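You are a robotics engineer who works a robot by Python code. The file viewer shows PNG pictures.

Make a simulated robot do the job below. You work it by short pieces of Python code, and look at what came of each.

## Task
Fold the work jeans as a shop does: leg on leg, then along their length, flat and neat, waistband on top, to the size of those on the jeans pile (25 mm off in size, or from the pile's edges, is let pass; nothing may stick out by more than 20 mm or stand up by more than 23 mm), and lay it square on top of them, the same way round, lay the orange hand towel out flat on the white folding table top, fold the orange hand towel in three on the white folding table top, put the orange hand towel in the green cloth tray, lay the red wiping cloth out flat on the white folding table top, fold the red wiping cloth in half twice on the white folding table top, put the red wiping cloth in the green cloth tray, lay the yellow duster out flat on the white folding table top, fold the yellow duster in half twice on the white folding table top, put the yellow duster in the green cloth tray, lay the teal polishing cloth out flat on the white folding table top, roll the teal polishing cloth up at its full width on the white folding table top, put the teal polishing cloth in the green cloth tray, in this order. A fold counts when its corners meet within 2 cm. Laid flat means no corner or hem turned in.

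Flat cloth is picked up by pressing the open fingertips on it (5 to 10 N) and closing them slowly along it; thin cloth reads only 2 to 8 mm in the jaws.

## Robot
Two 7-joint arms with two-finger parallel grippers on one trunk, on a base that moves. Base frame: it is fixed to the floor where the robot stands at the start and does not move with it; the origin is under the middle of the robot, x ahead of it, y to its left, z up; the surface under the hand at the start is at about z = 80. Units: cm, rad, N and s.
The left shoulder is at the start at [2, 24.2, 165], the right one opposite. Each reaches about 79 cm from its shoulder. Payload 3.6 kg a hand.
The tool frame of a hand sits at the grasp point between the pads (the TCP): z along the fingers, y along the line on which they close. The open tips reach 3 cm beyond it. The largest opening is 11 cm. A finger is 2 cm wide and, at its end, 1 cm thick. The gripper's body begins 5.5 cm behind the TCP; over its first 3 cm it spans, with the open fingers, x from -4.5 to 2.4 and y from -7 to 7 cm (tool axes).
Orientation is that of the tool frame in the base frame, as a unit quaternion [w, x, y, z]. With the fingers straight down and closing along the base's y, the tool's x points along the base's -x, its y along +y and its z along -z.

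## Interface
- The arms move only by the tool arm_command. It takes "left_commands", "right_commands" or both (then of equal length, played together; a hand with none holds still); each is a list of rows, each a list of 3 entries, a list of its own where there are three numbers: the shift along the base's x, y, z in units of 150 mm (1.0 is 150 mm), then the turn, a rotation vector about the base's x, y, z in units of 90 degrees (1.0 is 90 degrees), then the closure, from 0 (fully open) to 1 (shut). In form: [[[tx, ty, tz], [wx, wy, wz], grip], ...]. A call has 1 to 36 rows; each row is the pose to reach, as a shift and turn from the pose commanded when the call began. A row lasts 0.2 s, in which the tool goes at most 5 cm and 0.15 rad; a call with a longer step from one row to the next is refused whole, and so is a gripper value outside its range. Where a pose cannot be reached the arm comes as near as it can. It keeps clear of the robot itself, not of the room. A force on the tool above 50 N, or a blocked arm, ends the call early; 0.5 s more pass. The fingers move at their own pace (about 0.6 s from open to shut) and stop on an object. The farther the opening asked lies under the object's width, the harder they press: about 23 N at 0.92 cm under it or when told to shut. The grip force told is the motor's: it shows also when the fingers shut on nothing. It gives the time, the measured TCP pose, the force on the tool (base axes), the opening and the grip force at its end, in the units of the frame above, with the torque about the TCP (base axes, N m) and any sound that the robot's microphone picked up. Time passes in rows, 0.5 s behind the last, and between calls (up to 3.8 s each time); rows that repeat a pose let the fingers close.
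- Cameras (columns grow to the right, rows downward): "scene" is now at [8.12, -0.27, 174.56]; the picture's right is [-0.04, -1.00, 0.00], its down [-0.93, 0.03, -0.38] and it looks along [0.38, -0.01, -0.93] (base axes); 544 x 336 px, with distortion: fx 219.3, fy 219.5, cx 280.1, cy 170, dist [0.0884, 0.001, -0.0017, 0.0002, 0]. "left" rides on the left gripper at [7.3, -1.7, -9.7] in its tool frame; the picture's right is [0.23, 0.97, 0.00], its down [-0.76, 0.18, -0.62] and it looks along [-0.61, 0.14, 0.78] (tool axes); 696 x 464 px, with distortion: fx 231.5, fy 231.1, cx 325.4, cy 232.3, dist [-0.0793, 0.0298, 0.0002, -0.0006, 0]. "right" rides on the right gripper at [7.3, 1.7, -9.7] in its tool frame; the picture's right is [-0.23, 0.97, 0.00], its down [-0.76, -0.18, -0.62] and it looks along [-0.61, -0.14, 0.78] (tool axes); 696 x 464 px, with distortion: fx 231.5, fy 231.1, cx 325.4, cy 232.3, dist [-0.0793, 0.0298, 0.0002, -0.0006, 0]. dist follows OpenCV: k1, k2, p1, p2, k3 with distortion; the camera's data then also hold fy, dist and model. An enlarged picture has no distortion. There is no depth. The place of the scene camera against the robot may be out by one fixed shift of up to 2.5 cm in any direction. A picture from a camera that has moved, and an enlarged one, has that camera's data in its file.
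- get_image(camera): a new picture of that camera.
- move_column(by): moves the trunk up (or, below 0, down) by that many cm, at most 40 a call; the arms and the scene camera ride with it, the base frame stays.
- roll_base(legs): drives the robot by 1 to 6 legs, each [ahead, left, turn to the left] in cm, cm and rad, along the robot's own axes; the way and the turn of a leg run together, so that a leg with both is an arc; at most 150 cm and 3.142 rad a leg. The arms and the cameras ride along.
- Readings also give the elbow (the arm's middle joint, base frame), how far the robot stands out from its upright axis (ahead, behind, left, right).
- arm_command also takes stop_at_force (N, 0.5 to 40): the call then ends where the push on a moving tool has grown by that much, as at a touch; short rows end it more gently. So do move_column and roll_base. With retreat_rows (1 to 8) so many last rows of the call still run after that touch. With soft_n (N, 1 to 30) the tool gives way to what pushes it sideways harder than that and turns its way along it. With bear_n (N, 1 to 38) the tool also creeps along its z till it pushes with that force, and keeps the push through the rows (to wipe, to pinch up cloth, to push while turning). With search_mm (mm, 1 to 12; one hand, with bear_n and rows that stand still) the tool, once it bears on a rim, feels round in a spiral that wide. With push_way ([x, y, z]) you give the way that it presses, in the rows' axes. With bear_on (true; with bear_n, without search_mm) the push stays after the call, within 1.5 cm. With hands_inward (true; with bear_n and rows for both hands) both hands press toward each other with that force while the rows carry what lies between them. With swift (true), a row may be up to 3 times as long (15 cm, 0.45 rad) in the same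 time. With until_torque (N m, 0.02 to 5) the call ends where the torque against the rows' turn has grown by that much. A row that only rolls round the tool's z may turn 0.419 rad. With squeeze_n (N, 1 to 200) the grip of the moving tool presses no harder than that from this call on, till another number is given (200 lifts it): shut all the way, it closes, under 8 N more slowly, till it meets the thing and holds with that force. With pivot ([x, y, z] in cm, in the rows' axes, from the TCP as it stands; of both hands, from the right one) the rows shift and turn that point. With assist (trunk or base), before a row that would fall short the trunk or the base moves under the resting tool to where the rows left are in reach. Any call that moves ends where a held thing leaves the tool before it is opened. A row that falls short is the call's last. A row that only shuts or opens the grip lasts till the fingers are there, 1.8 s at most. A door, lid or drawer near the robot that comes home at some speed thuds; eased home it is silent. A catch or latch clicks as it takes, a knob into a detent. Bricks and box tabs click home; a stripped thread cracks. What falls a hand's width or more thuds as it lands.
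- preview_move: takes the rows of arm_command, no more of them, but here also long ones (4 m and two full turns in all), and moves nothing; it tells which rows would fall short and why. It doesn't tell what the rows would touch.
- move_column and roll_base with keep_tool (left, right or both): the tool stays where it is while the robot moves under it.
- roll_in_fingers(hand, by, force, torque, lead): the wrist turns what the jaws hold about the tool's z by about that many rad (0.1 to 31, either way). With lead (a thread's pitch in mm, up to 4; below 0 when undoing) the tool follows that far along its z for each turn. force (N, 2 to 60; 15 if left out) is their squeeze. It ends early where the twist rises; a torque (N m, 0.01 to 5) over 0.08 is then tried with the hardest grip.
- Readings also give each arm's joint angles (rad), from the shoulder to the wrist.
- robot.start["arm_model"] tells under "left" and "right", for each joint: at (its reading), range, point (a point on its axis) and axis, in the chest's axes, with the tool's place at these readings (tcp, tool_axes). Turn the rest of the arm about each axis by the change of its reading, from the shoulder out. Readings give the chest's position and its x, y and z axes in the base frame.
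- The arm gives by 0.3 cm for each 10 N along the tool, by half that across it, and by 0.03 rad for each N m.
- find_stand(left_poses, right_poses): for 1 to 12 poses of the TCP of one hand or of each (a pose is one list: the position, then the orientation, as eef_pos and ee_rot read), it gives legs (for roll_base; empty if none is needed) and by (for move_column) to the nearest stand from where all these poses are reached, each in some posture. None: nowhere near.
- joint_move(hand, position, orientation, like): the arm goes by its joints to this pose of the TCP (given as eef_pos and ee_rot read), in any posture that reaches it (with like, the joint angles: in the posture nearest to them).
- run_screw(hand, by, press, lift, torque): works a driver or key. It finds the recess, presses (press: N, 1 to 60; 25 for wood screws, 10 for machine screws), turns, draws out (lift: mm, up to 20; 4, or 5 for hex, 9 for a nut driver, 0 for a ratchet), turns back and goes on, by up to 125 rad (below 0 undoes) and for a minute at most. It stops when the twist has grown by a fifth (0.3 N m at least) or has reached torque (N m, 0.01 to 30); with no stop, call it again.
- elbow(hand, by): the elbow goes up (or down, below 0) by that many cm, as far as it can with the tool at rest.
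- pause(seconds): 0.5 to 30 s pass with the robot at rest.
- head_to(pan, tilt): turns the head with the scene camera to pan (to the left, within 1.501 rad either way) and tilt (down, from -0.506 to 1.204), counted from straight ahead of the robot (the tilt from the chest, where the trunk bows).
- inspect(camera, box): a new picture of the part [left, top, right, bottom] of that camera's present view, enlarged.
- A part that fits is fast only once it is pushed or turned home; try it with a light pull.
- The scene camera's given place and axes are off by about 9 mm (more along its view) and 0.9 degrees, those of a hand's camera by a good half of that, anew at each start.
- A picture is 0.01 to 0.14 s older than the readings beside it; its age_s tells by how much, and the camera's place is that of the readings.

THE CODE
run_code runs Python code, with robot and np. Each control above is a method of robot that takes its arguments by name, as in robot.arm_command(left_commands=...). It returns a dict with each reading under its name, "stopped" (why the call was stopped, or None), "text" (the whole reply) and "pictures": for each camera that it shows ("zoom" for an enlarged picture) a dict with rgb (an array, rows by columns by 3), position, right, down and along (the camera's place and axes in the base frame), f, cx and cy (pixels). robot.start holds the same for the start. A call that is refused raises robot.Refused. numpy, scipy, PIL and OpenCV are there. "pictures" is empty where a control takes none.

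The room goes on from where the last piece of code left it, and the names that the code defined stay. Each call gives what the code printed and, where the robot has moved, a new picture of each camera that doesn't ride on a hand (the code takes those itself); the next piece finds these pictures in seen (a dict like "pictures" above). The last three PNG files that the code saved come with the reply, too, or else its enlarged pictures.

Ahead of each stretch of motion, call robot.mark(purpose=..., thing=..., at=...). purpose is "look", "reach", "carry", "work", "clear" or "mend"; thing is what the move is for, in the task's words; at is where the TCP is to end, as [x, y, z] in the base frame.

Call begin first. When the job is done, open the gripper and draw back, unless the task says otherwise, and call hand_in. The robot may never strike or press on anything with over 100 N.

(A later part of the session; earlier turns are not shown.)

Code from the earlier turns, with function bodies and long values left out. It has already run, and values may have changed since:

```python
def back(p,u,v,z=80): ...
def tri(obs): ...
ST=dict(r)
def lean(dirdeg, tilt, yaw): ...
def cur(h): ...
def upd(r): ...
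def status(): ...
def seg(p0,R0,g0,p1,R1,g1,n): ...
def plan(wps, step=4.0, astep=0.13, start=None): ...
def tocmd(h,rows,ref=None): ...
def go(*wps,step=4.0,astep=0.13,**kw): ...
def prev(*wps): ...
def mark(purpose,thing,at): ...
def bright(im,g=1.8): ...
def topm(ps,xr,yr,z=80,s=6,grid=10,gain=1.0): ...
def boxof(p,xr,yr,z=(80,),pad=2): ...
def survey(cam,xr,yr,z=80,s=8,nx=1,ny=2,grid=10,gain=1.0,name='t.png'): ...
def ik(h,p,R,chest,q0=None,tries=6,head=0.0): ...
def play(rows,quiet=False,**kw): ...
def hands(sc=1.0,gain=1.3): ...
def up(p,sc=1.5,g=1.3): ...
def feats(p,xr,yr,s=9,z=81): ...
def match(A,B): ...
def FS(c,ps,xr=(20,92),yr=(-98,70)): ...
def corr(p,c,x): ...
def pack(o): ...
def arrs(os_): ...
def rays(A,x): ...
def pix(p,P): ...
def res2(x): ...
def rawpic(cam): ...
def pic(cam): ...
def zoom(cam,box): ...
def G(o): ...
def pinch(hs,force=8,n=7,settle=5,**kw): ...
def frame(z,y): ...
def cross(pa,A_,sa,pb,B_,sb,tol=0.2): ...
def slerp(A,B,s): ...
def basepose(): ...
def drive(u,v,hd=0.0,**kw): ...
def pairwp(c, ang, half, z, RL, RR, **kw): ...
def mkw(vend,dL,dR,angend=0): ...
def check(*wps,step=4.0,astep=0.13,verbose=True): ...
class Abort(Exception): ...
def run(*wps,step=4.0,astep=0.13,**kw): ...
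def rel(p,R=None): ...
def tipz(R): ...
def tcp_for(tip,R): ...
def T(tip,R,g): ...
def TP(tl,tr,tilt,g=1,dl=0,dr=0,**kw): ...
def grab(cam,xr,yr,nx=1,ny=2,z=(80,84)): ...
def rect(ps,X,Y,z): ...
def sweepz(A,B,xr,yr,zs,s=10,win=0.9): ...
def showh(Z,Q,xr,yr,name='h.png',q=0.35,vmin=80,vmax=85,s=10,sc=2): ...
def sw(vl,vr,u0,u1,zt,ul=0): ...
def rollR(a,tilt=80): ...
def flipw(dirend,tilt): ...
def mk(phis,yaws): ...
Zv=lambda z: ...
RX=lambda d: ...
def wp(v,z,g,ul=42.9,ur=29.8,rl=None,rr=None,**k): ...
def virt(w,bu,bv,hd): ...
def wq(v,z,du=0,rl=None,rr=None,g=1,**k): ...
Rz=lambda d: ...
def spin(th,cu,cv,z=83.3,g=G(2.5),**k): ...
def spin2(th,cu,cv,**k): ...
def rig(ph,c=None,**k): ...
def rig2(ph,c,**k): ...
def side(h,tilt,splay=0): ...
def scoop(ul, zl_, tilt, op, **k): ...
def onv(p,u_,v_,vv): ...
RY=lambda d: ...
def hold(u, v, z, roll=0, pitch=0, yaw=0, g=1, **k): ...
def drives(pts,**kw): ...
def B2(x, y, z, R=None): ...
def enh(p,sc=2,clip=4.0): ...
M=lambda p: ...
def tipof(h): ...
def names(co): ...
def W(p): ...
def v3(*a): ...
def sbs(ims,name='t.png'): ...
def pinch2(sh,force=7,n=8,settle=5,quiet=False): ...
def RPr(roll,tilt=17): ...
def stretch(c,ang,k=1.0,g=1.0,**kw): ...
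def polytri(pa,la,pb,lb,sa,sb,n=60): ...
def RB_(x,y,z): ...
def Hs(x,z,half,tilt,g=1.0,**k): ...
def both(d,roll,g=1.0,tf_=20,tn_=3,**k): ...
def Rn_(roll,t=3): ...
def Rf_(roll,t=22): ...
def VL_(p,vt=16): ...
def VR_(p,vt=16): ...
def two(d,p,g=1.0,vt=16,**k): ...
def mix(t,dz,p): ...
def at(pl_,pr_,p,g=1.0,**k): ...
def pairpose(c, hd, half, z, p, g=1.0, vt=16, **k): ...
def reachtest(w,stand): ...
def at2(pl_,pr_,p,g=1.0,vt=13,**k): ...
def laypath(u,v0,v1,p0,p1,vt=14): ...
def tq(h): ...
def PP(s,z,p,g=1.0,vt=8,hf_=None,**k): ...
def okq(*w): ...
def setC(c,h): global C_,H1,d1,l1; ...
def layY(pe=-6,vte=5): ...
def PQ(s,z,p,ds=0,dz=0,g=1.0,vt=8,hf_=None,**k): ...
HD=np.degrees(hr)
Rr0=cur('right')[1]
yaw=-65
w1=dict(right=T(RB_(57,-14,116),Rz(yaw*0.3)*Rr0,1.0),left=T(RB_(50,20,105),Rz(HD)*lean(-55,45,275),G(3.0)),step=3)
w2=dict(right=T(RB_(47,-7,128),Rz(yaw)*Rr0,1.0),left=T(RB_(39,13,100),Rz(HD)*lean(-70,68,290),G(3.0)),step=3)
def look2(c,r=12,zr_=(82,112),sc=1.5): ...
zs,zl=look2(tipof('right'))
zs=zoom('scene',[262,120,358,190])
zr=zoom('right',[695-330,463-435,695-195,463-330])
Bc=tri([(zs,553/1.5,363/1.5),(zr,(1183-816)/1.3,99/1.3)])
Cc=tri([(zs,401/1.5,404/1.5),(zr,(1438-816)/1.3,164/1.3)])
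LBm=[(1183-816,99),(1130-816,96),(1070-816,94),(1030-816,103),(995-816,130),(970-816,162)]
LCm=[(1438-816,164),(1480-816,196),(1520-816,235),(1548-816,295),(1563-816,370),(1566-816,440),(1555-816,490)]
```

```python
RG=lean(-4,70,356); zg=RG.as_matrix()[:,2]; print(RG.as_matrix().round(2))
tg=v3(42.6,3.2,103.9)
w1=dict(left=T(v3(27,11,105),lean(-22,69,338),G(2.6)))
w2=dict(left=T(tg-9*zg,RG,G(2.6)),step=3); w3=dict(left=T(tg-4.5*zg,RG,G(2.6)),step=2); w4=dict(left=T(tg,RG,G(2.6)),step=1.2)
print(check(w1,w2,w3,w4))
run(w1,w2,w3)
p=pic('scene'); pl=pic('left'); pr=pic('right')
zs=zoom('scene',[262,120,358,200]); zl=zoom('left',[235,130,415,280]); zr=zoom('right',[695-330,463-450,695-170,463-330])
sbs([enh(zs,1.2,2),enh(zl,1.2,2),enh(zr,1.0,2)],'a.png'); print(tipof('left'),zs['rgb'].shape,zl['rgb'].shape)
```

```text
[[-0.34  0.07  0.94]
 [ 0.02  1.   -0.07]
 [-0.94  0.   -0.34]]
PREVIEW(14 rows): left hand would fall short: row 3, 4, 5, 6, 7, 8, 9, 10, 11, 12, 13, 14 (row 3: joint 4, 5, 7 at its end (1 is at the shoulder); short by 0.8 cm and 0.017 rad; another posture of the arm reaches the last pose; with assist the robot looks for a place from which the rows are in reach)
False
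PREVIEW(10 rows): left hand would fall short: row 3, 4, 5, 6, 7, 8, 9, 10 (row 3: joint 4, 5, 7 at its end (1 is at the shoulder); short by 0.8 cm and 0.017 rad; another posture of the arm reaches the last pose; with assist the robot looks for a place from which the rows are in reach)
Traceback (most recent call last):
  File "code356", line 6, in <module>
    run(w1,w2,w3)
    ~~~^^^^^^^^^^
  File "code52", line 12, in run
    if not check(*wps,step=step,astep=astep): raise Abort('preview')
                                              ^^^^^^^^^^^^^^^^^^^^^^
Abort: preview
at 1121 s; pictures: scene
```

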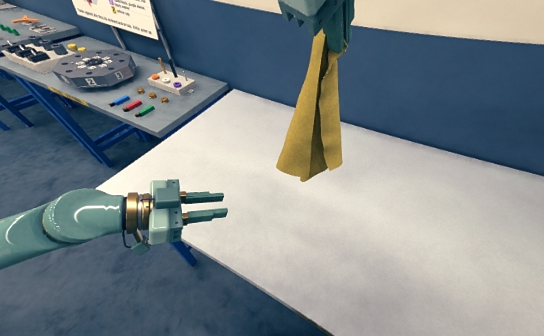

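```python
tA=tipof('right'); RrA=cur('right')[1]; tgA=tg.copy(); RGA=RG
def plan_air(dx,dy,dz,yw):
    sh=Rz(HD).apply([dx,dy,dz]); tg2=tA+sh+Rz(yw).apply(tgA-tA); R2=Rz(yw)*RGA; z2=R2.as_matrix()[:,2]
    wr=T(tA+sh,Rz(yw)*RrA,1.0)
    return [dict(right=wr,left=T(tg2-13*z2,R2,G(2.6)),step=2.5),dict(left=T(tg2-4.5*z2,R2,G(2.6)),right=(),step=2),dict(left=T(tg2,R2,G(2.6)),right=(),step=1.2)],tg2,R2
for dx,dy,dz,yw in [(8,5,0,0),(12,8,0,0),(10,10,-3,-10),(8,6,-3,-20),(6,6,-3,-30),(10,4,-3,-20),(12,8,-4,-20),(4,4,-4,-20),(14,12,-4,0)]:
    w,_,_=plan_air(dx,dy,dz,yw)
    rows=plan(w,4,0.13); t=robot.preview_move(**{h+'_commands':tocmd(h,rows[h]) for h in rows})['text']
    print((dx,dy,dz,yw),t.strip()[:170].replace('\n',' '))
print([(np.round(j['range'],2)) for j in robot.start['arm_model']['right']['joints']] if 'joints' in robot.start['arm_model']['right'] else robot.start['arm_model']['right'])
```

```text
(8, 5, 0, 0) left hand would fall short: row 5, 6, 7, 8, 9, 10, 11, 12, 13, 14, 15, 16 (row 5: joint 5, 7 at its end (1 is at the shoulder); short by 1.5 cm and 0.07 rad; another post
(12, 8, 0, 0) left hand would fall short: row 6, 7, 8, 9, 10, 11, 12, 13, 14, 15, 16 (row 6: joint 5, 7 at its end (1 is at the shoulder); short by 2.3 cm and 0.105 rad; another postur
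(10, 10, -3, -10) every row is in reach
(8, 6, -3, -20) every row is in reach
(6, 6, -3, -30) every row is in reach
(10, 4, -3, -20) every row is in reach
(12, 8, -4, -20) right hand would fall short: row 7, 8, 9, 10, 14, 15 (row 7: joint 2, 5 at its end (1 is at the shoulder); short by 0.4 cm and 0.0 rad; the last pose is in reach with the
(4, 4, -4, -20) every row is in reach
(14, 12, -4, 0) left hand would fall short: row 7, 8, 9, 10, 11, 12, 13, 14, 15, 16, 17 (row 7: joint 5, 7 at its end (1 is at the shoulder); short by 0.5 cm and 0.035 rad; another postu
{'at': [0.10769, 0.03857, -0.20979, 1.55544, 0.7388, -2.03087, 0.88837], 'range': [[-1.15192, 2.96706], [-0.40143, 2.56563], [-2.56563, 2.56563], [0.03491, 2.51327], [-2.86234, 2.86234], [-2.86234, 2.86234], [-3.00197, 3.00197]], 'point': [[1.95, -17.36, 0.03], [1.95, -24.17, 0.03], [2.96, -24.53, -9.27], [8.15, -24.76, -30.68], [17.4, -22.97, -32.83], [36.49, -18.9, -31.22], [36.49, -18.9, -36.72]], 'axis': [[0.0, -1.0, 0.0], [-0.9942, 0.0, -0.1077], [0.1077, -0.0385, -0.9934], [0.2031, -0.9773, 0.0599], [0.9748, 0.2076, 0.0821], [0.6716, -0.5462, -0.5007], [-0.0007, 0.0, -1.0]], 'slides': [False, False, False, False, False, False, False], 'tcp': [36.48, -18.9, -50.22], 'tool_axes': [[-1.0, 0.0001, 0.0007], [0.0001, 1.0, 0.0001], [-0.0007, 0.0, -1.0]]}
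at 1121 s; pictures: scene
```

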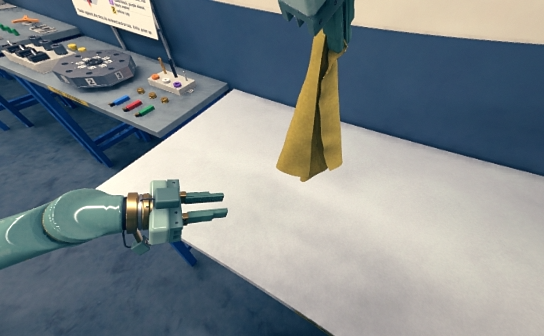

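```python
w,tg,RG=plan_air(6,5,-3,-25); zg=RG.as_matrix()[:,2]; print(tg,check(*w))
run(*w[:2])
p=pic('scene'); pl=pic('left'); pr=pic('right')
def air3(tg,r=7):
    global zs,zl,zr
    p=pic('scene'); pl=pic('left'); pr=pic('right')
    bx=lambda q: boxof(q,(tg[0]-r,tg[0]+r*0.6),(tg[1]-r*0.6,tg[1]+r),(tg[2]-3,tg[2]+5))
    zs=zoom('scene',bx(p)); zl=zoom('left',bx(pl)); zr=zoom('right',bx(pr))
    sbs([enh(zs,1.5,2),enh(zr,1.2,2)],'a.png'); sbs([enh(zl,1.5,2)],'b.png'); print(tipof('left'),zs['rgb'].shape,zl['rgb'].shape)
air3(tg)
```

```text
[ 43.81776354  10.09869176 100.9       ] True
  > stops so far: 1
left p [ 37.9  13.4 103.6] z [ 0.82 -0.46 -0.34] y [ 0.49  0.87 -0.  ] F [-0.1  0.7 -0.6] open 2.62 gf 0.1 q [ 0.5   0.42 -0.69  1.97 -2.52  0.9   2.68] elb [ -4.  30. 101.]
right p [ 42.3  14.8 127.6] z [ 0.49 -0.28 -0.83] y [-0.57  0.61 -0.55] F [ 0.6 -0.  -0.1] open 0.28 gf 2.1 q [ 2.14 -0.16 -1.76  1.02 -2.53  2.5   2.89] elb [ 33.  -9. 140.]
base [ -3.5 -10. ] 0.504 chest [ -0.8  -8.5 127. ] stands [54.8, 29.7, 42.5, 30.3] t 1124.3 stopped None
[ 40.32882483  12.0625161  102.56935071] (333, 544, 3) (460, 696, 3)
at 1125 s; pictures: scene, a.png, b.png
```

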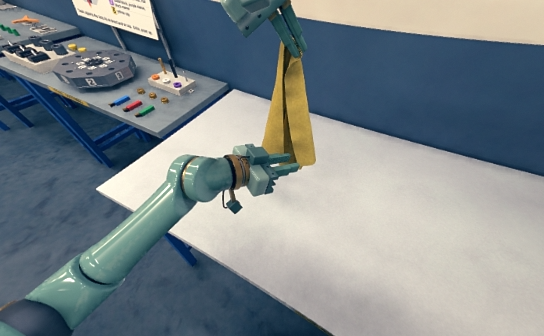

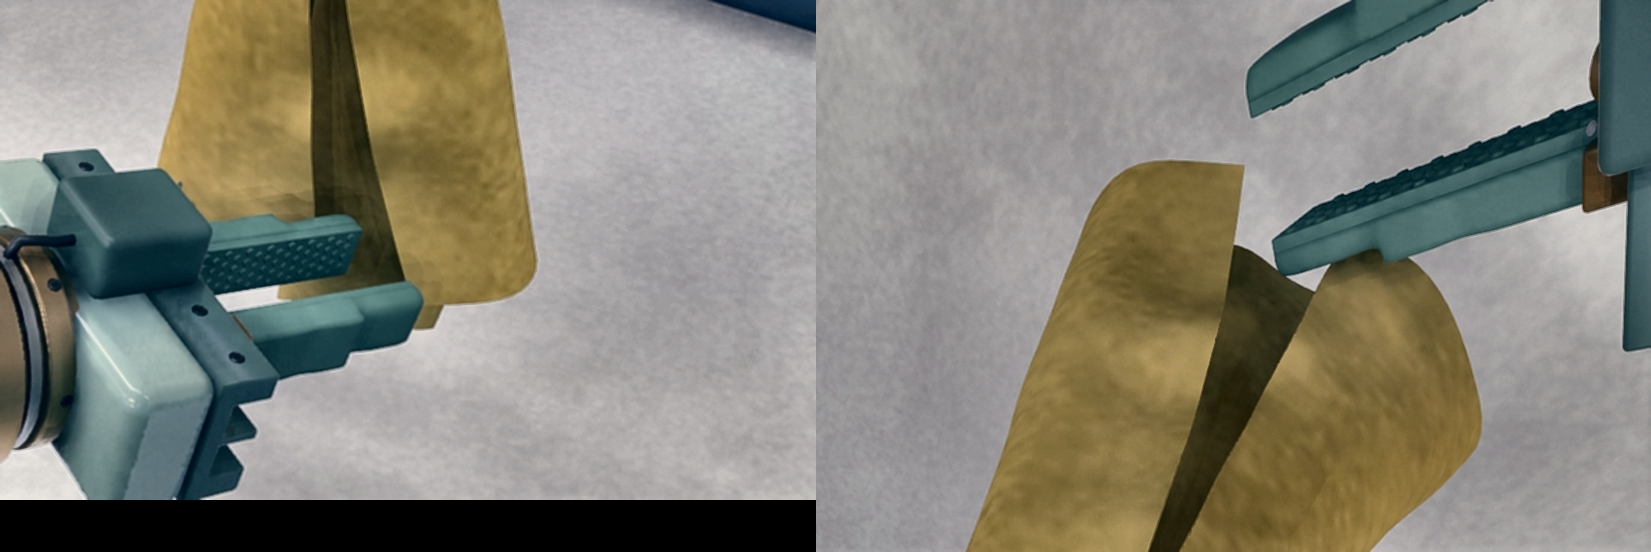

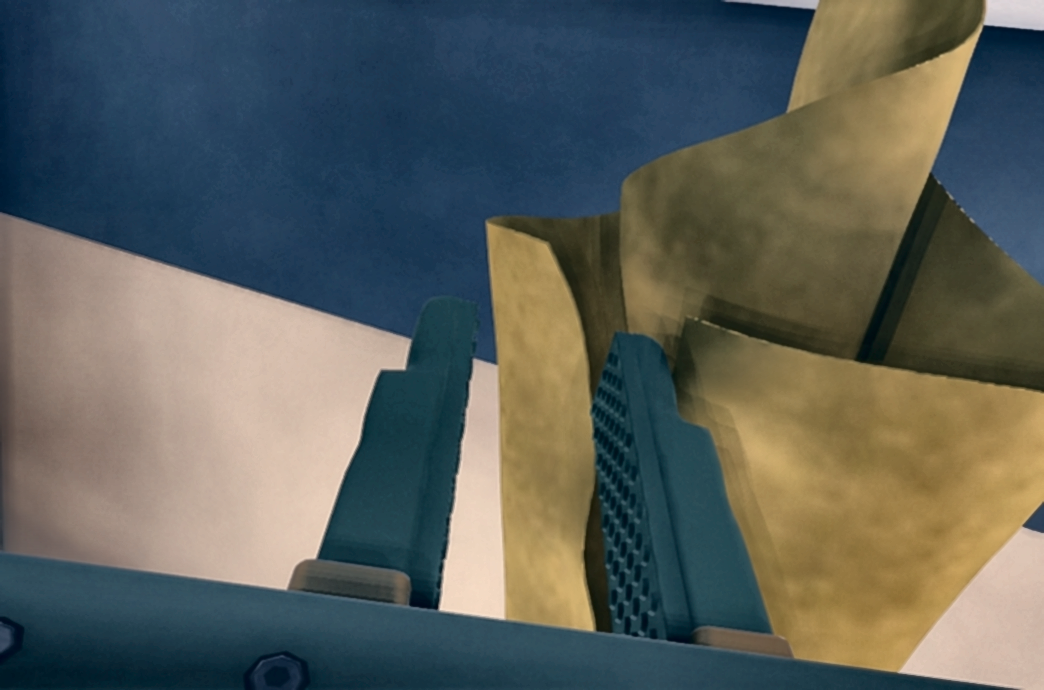

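```python
Bc,e=tri([(zl,548/1.5,241/1.5),(zr,(1244-816)/1.2,165/1.2)]); print(Bc,e, RG.inv().apply(Bc-tipof('left')))
polytri(zl,[(570,290),(584,350),(590,430),(588,520)],zr,[(1244-816,165),(1234-816,245),(1215-816,340),(1185-816,450),(1150-816,551)],1.5,1.2)
polytri(zr,[(1200-816,161),(1150-816,161)],zl,[(548,241),(520,230),(487,221)],1.2,1.5)
```

```text
[ 41.54513311  11.31404538 100.38568416] [np.float64(0.16845655378617402), np.float64(0.16845655378617633)] [ 1.56402444 -0.06494929  2.08749203]
(570, 290) [ 41.7  11.8 101.3] 0.01 [425. 187.]
(584, 350) [ 41.9  12.3 102.5] 0.01 [421. 219.]
(590, 430) [ 42.   12.9 104.2] 0.01 [415. 259.]
(588, 520) [ 41.9  13.4 106.3] 0.02 [407. 298.]
(384, 161) [ 42.3  10.4 100.3] 0.0 [532. 235.]
(334, 161) [ 43.2   9.1 100.3] 0.0 [504. 226.]
at 1125 s; pictures: none, as the robot has not moved
```

```python
tg=tipof('left')+RG.apply([-0.1,0.0,4.3])
run(dict(left=T(tg,RG,G(2.6)),step=1.2)); air3(tg)
```

```text
> stops so far: 1
left p [ 41.4  11.5 102.2] z [ 0.82 -0.46 -0.34] y [ 0.48  0.87 -0.  ] F [-0.2 -0.6  0.1] open 2.62 gf 0.0 q [ 0.54  0.3  -0.72  1.83 -2.56  0.87  2.66] elb [ -1.  27. 100.]
right p [ 42.3  14.8 127.7] z [ 0.49 -0.28 -0.83] y [-0.57  0.61 -0.55] F [-0.1  0.   0.3] open 0.28 gf 2.6 q [ 2.14 -0.16 -1.76  1.02 -2.53  2.5   2.89] elb [ 33.  -9. 140.]
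base [ -3.5 -10. ] 0.504 chest [ -0.8  -8.5 127. ] stands [54.8, 29.7, 38.5, 30.3] t 1125.9 stopped None
[ 43.81590452  10.10913187 101.17397367] (333, 544, 3) (460, 696, 3)
at 1126 s; pictures: scene, a.png, b.png
```

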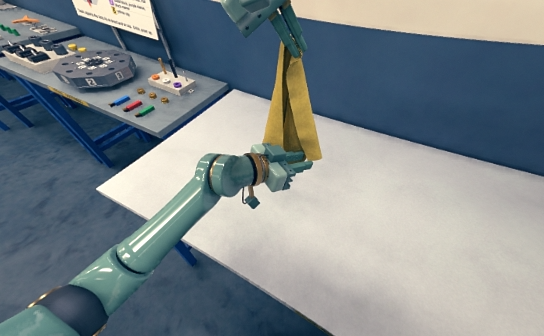

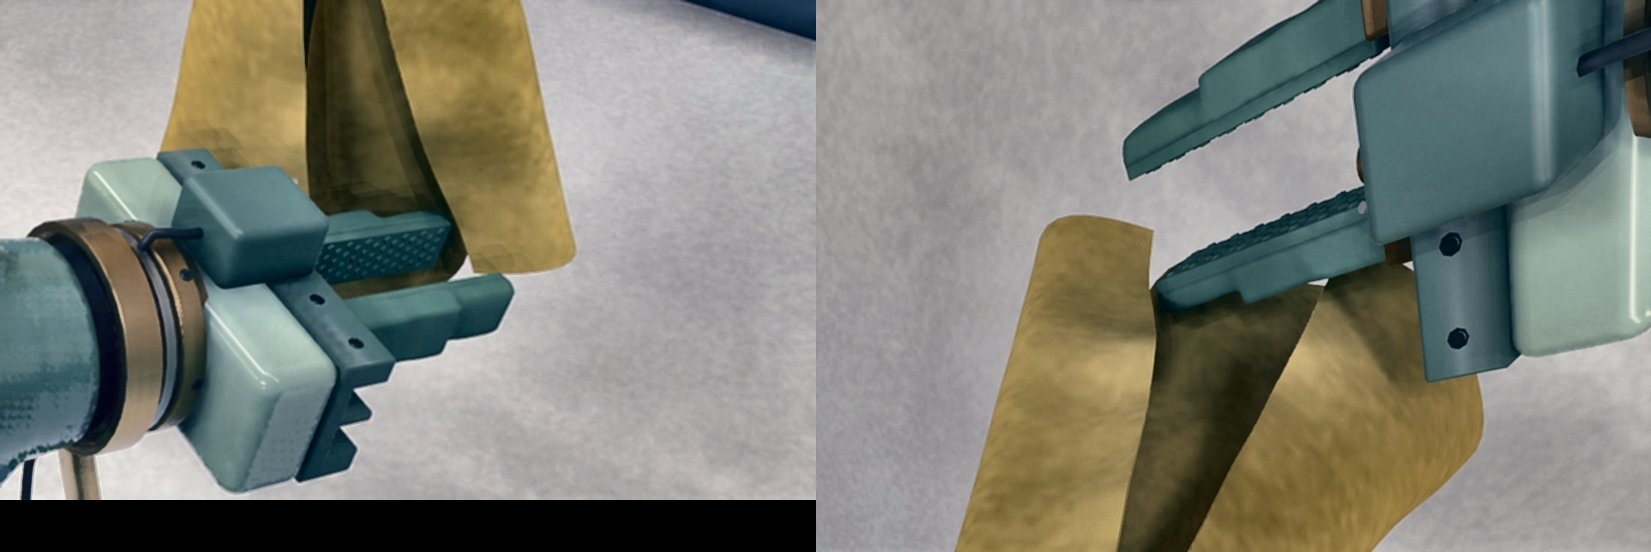

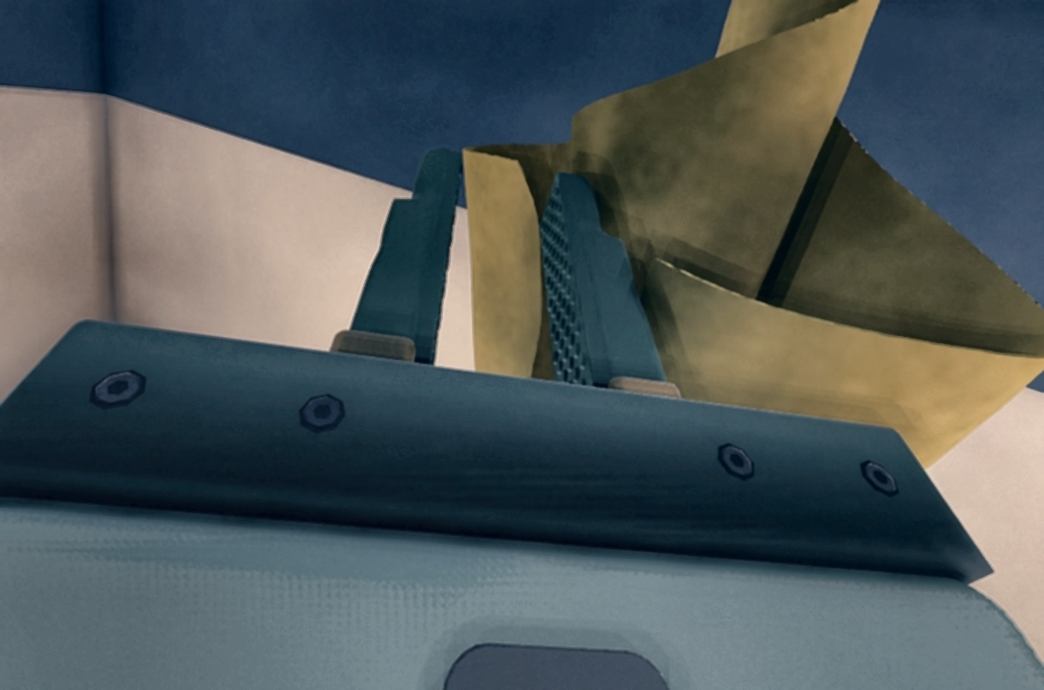

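```python
RG2=Rz(-6)*RG
tg=tipof('left')+RG.apply([0.0,-1.3,0.6])
run(dict(left=T(tg,RG2,G(2.6)),n=3)); air3(tg)
```

```text
> stops so far: 1
left p [ 41.4  10.4 101.7] z [ 0.78 -0.53 -0.34] y [0.57 0.82 0.  ] F [ 0.1 -0.1  0.7] open 2.62 gf 0.1 q [ 0.58  0.31 -0.76  1.78 -2.4   0.85  2.53] elb [ -0.  28. 101.]
right p [ 42.3  14.8 127.6] z [ 0.49 -0.28 -0.83] y [-0.57  0.61 -0.55] F [-0.2  0.4 -0.9] open 0.28 gf 2.6 q [ 2.14 -0.16 -1.76  1.02 -2.53  2.5   2.89] elb [ 33.  -9. 140.]
base [ -3.5 -10. ] 0.504 chest [ -0.7  -8.5 127. ] stands [54.8, 29.7, 39.0, 30.3] t 1127.4 stopped None
[ 43.73144219   8.75445441 100.72880295] (333, 544, 3) (460, 696, 3)
at 1129 s; pictures: scene, a.png, b.png
```

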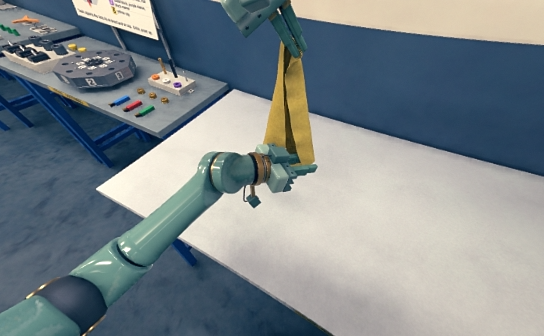

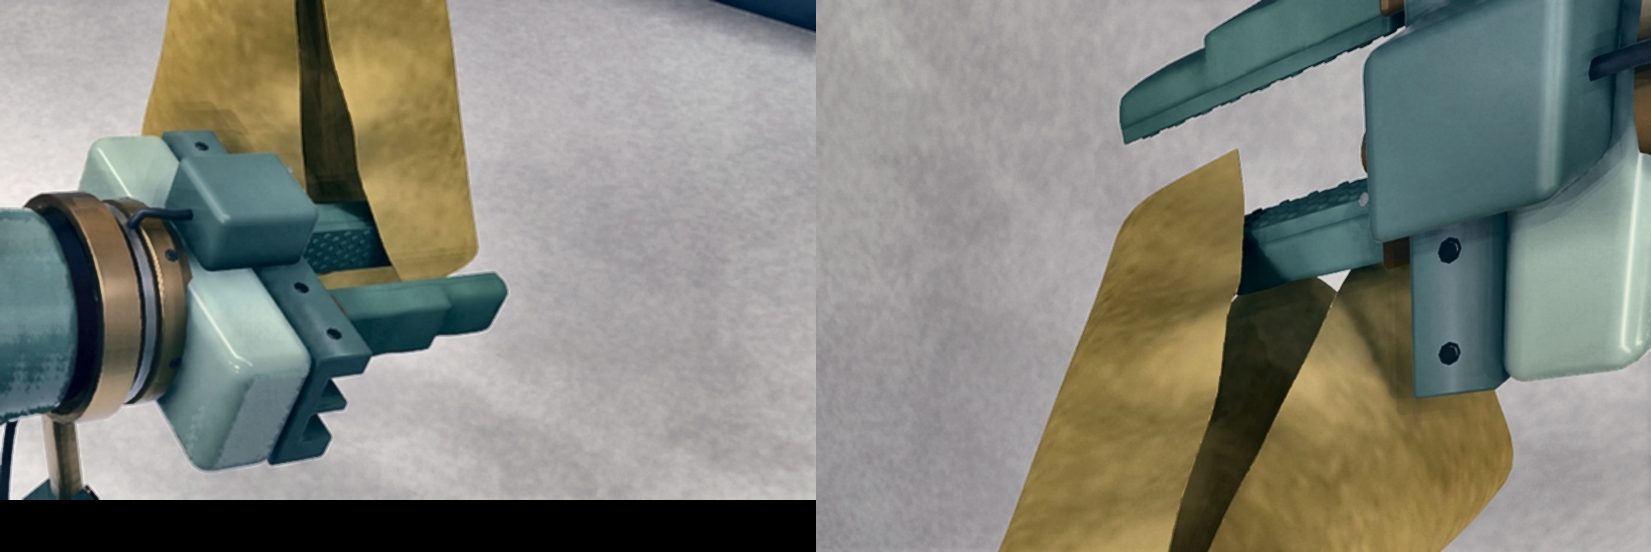

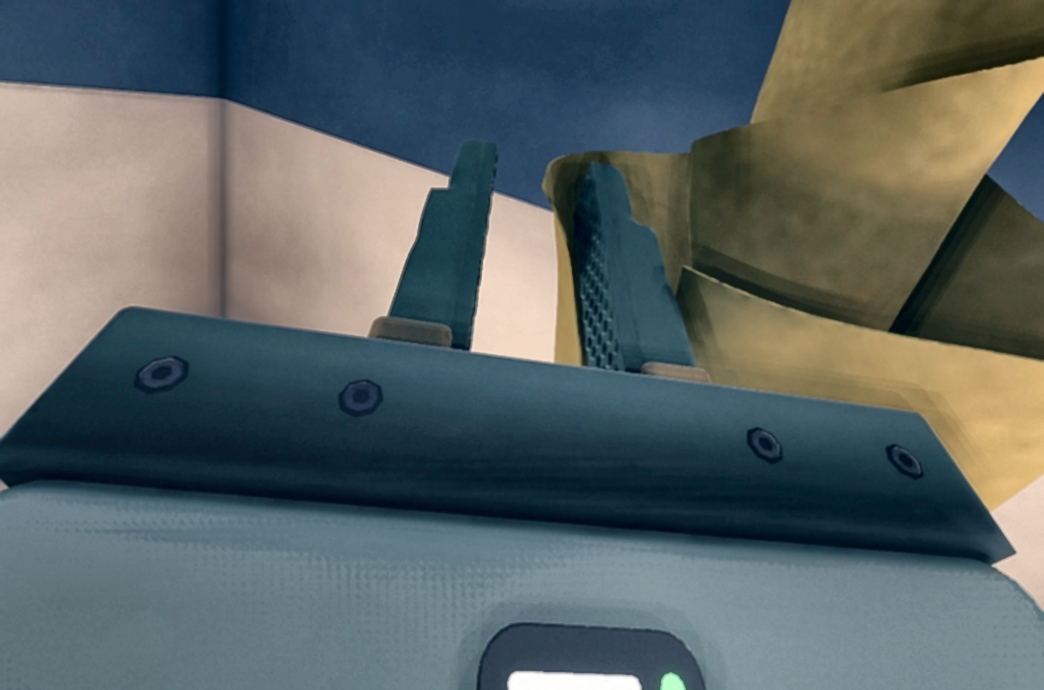

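```python
t_=tipof('left'); R_=cur('left')[1]
run(dict(left=T(t_+R_.apply([0,0.6,0]),R_,1.0),n=5),dict(left=T(t_+R_.apply([0,0.6,0]),R_,1.0),n=1)); print(ST['left_opening'],ST['left_grip_force'])
mark('carry','yellow duster',(34,-1,84))
wf=PP(3,117,-26,vt=10,hf_=12.8,step=3)
wm=dict(left=T(v3(37.5,15,108),slerp(cur('left')[1],wf['left'][1],0.5),1.0),right=T(v3(50,6.5,123),slerp(cur('right')[1],wf['right'][1],0.5),1.0),step=3)
run(wm,wf); print(tipof('left'),tipof('right'))
a,b=hands()
p=pic('scene'); zs=zoom('scene',boxof(p,(35,58),(-4,24),(84,119))); sbs([enh(zs,1.7,2)],'a.png')
```

```text
> stops so far: 1
left p [ 41.6  10.9 101.8] z [ 0.77 -0.53 -0.34] y [0.57 0.82 0.  ] F [-0.1  0.  -0.3] open 0.2 gf 23.0 q [ 0.59  0.32 -0.76  1.76 -2.37  0.85  2.52] elb [ -0.  28. 101.]
right p [ 42.3  14.8 127.6] z [ 0.49 -0.28 -0.83] y [-0.57  0.61 -0.55] F [-0.9 -0.1  0.5] open 0.28 gf 2.2 q [ 2.14 -0.16 -1.76  1.02 -2.53  2.5   2.89] elb [ 33.  -9. 140.]
base [ -3.5 -10. ] 0.504 chest [ -0.8  -8.5 127. ] stands [54.8, 29.7, 39.1, 30.3] t 1131.2 stopped None
0.2 23.0
  > stops so far: 1
left p [ 36.8  18.8 119.6] z [ 0.43  0.16 -0.89] y [0.66 0.62 0.43] F [ 0.6 -1.6 -0.3] open 0.2 gf 23.0 q [ 1.71  0.42 -1.32  1.86 -2.6   2.07  2.45] elb [ 10.  37. 129.]
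right p [ 54.9  -0.8 119.7] z [ 0.19  0.43 -0.88] y [-0.66 -0.61 -0.44] F [-0.3  1.4  0. ] open 0.25 gf 22.9 q [ 1.74  0.83 -1.38  1.68 -2.07  1.6   1.69] elb [ 43. -36. 129.]
base [ -3.5 -10. ] 0.504 chest [ -0.7  -8.6 126.8] stands [59.0, 29.7, 40.6, 52.3] t 1135.0 stopped None
[ 38.05711286  19.32645915 116.97659197] [ 55.43474863   0.5266705  117.00772693]
at 1136 s; pictures: scene, hands.png, a.png
```

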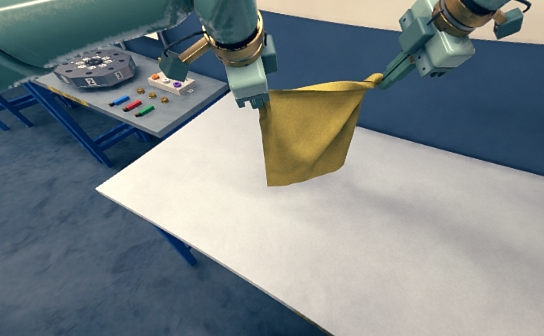

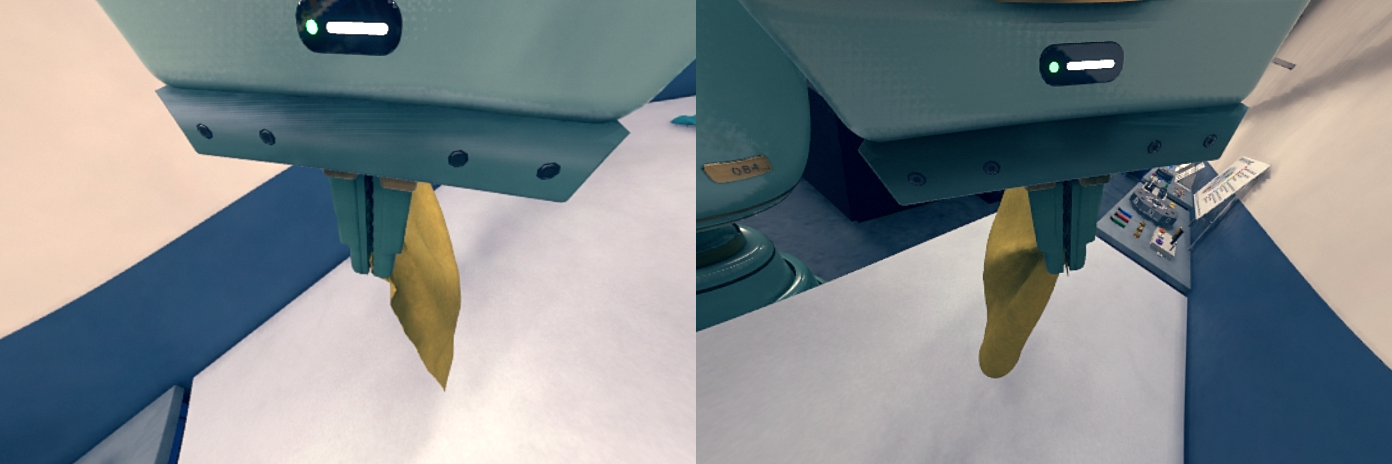

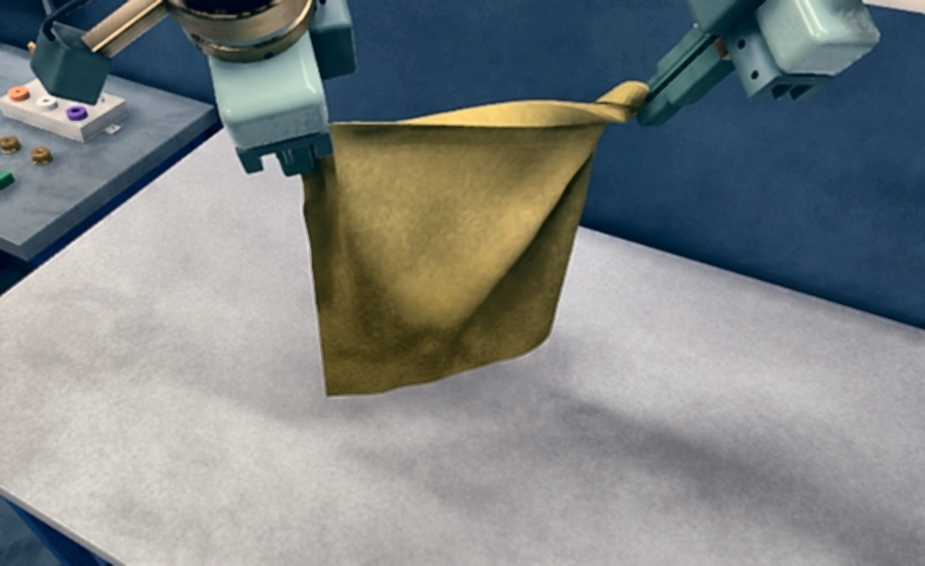

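```python
p=pic('scene'); zs=zoom('scene',[335,62,395,112]); pr=pic('right'); zr=zoom('right',[695-400,463-330,695-270,463-180])
sbs([enh(zs,2.0,3)],'a.png'); sbs([enh(zr,1.5,3).rotate(180)],'b.png')
```

```text
at 1139 s; pictures: a.png, b.png
```

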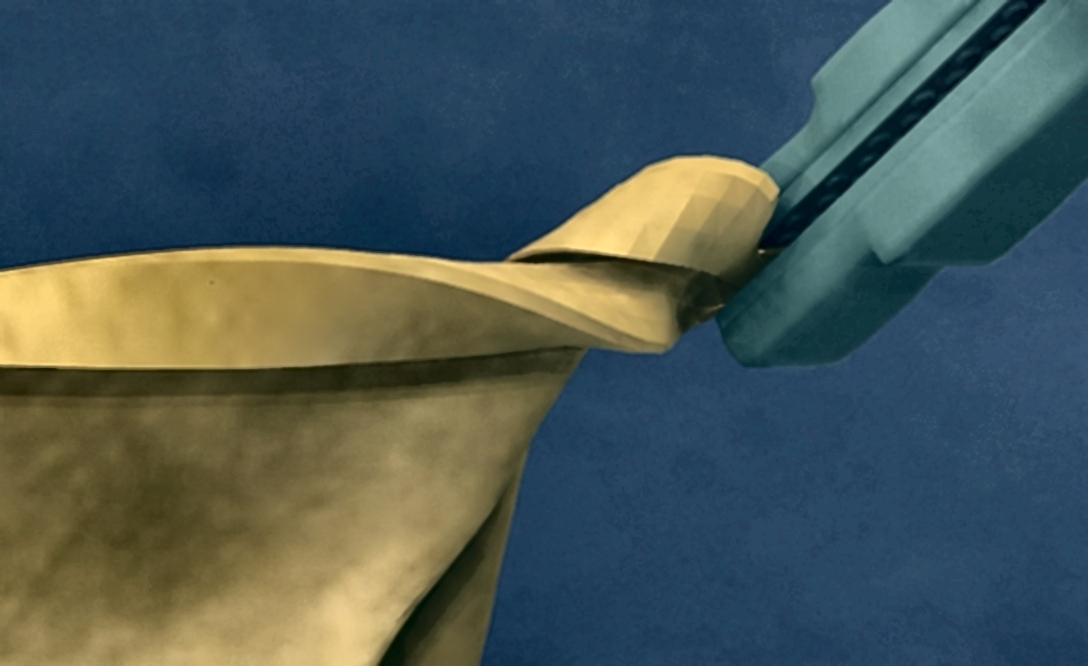

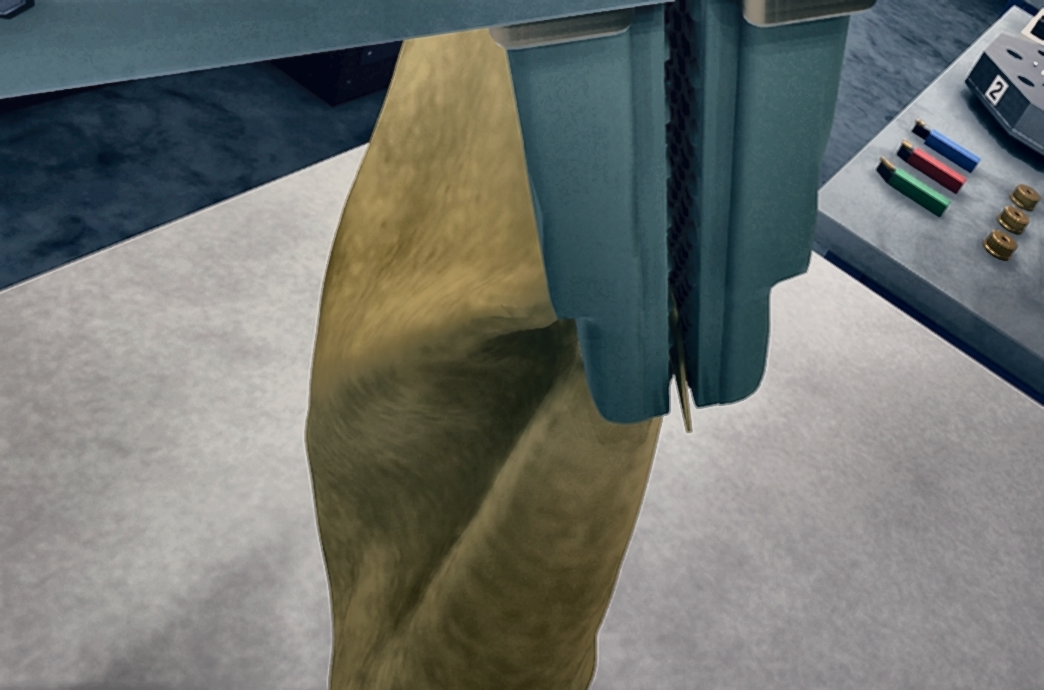

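```python
mark('mend','yellow duster',RB_(50,4,101))
RLh=Rz(HD+30)*RY(-26)*lean(-90,4,270)
wa=dict(left=T(RB_(51,3,123),slerp(cur('left')[1],RLh,0.6),1.0),right=T(RB_(54,-13,109),Rz(HD)*lean(55,48,85),1.0),step=3)
wb=dict(left=T(RB_(51,3,125),RLh,1.0),right=T(RB_(51,-5,102.5),Rz(HD)*lean(62,66,66),1.0),step=3)
wc=dict(left=(),right=T(RB_(51,-5,102.5),Rz(HD)*lean(62,66,66),G(3.0)),n=2)
wd=dict(left=(),right=T(RB_(46.5,-13,102),Rz(HD)*lean(64,70,64),G(2.6)),step=3)
print(check(wa,wb,wc,wd))
run(wa,wb,wc,wd)
a,b=hands()
p=pic('scene'); tl=tipof('left'); zs=zoom('scene',boxof(p,(tl[0]-8,tl[0]+8),(tl[1]-10,tl[1]+8),(86,122))); sbs([enh(zs,1.7,2)],'a.png')
```

```text
True
  > stops so far: 1
left p [ 39.1  16.3 127.9] z [ 0.29  0.34 -0.9 ] y [0.47 0.76 0.44] F [ 0.4 -0.5  0.4] open 0.2 gf 22.7 q [ 2.02  0.16 -1.46  1.49 -2.52  2.29  2.52] elb [ 14.  30. 138.]
right p [ 43.6  -1.7 103.2] z [-0.05  0.94 -0.35] y [-1.   -0.06 -0.  ] F [0.1 0.6 0. ] open 2.65 gf 0.0 q [ 0.61  1.06 -0.88  2.   -1.43  0.5   2.15] elb [ 34. -46. 113.]
base [ -3.5 -10. ] 0.504 chest [ -0.8  -8.6 127. ] stands [53.1, 29.7, 32.5, 57.9] t 1143.2 stopped None
at 1144 s; pictures: scene, hands.png, a.png
```

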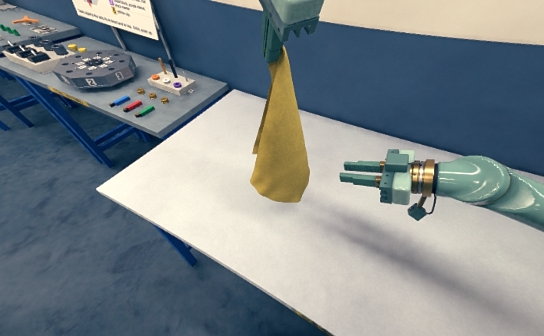

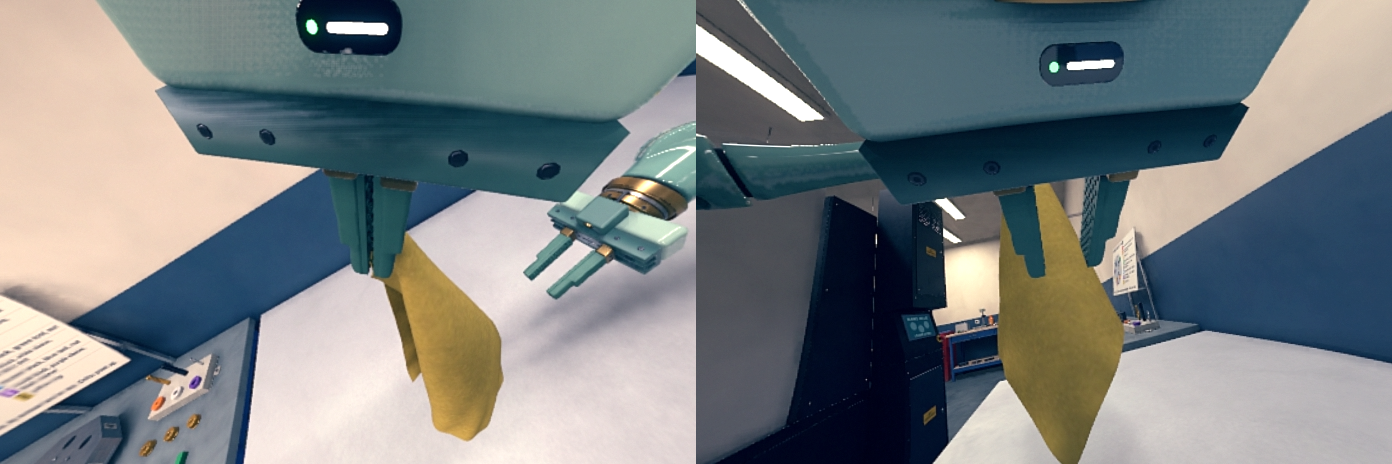

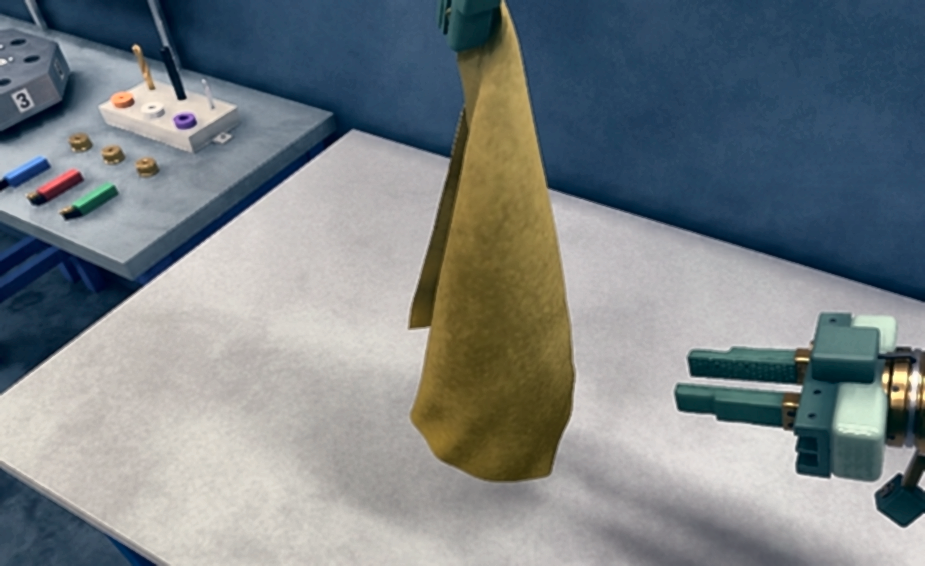

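```python
tL=tipof('left')
def RLy(yw,t=22,d=15): return Rz(HD)*lean(d,t,yw)
ws=[dict(left=T(tL,RLy(y_),1.0)) for y_ in (250,190,135)]
print(check(*ws))
run(*ws,astep=0.14)
a,b=hands()
p=pic('scene'); tl=tipof('left'); zs=zoom('scene',boxof(p,(tl[0]-8,tl[0]+8),(tl[1]-10,tl[1]+8),(86,122))); sbs([enh(zs,1.7,2)],'a.png')
```

```text
True
  > stops so far: 1
left p [ 39.   16.4 127.7] z [ 0.27  0.26 -0.93] y [-0.23 -0.92 -0.32] F [-0.5  0.3 -0.6] open 0.2 gf 22.4 q [ 2.24  0.19 -1.75  1.47 -1.98  1.88 -0.15] elb [ 11.  29. 144.]
right p [ 43.6  -1.7 103.2] z [-0.05  0.94 -0.35] y [-1.   -0.05 -0.  ] F [ 0.6  0.6 -0.5] open 2.65 gf 0.0 q [ 0.61  1.06 -0.88  2.   -1.43  0.5   2.16] elb [ 34. -46. 113.]
base [ -3.5 -10. ] 0.504 chest [ -0.8  -8.6 127. ] stands [54.2, 29.7, 33.6, 57.9] t 1152.2 stopped None
at 1154 s; pictures: scene, hands.png, a.png
```

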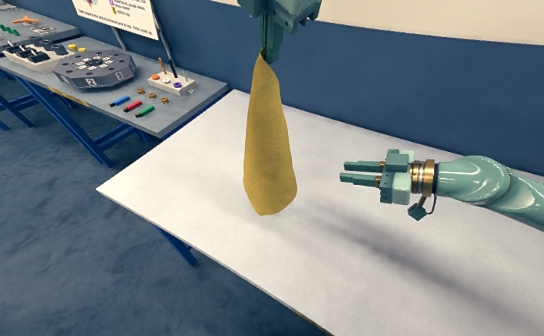

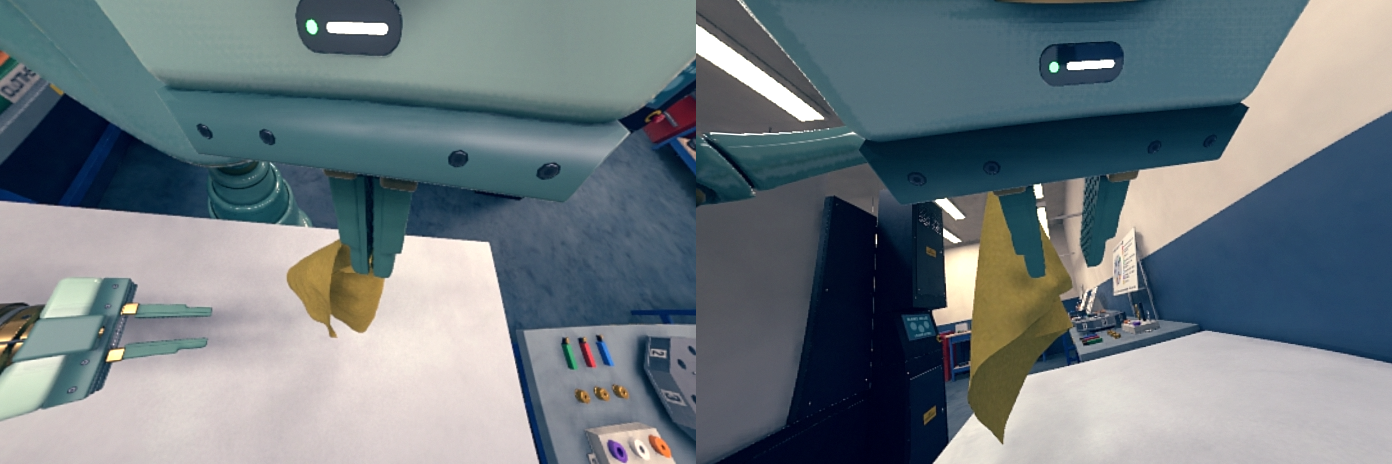

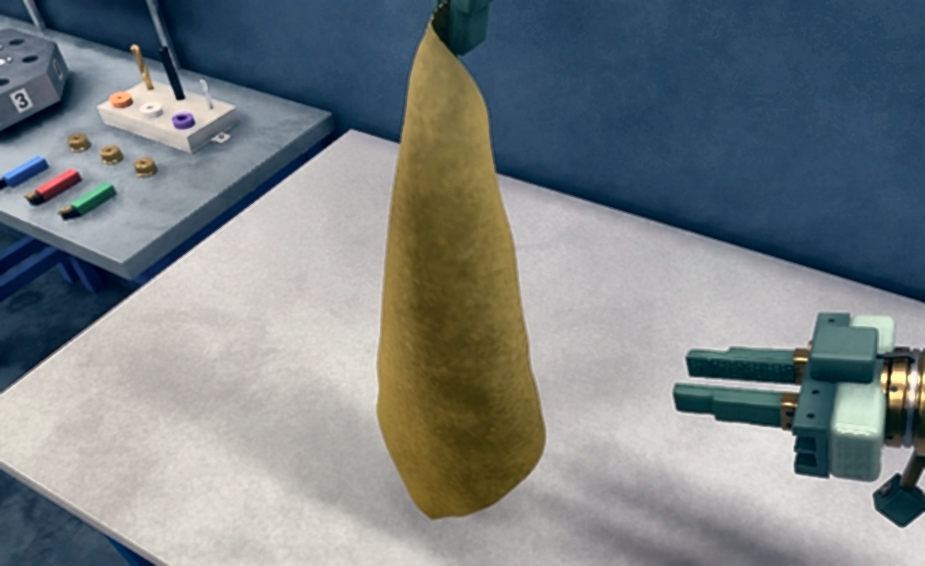

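```python
pl=pic('left'); pr=pic('right')
zl=zoom('left',[695-410,463-350,695-260,463-225]); zr=zoom('right',[695-400,463-450,695-250,463-180])
sbs([enh(zl,1.4,2.5).rotate(180),enh(zr,1.4,2.5).rotate(180)],'a.png')
p=pic('scene'); zs=zoom('scene',[240,35,300,100]); sbs([enh(zs,1.5,2.5)],'b.png')
```

```text
at 1158 s; pictures: a.png, b.png
```

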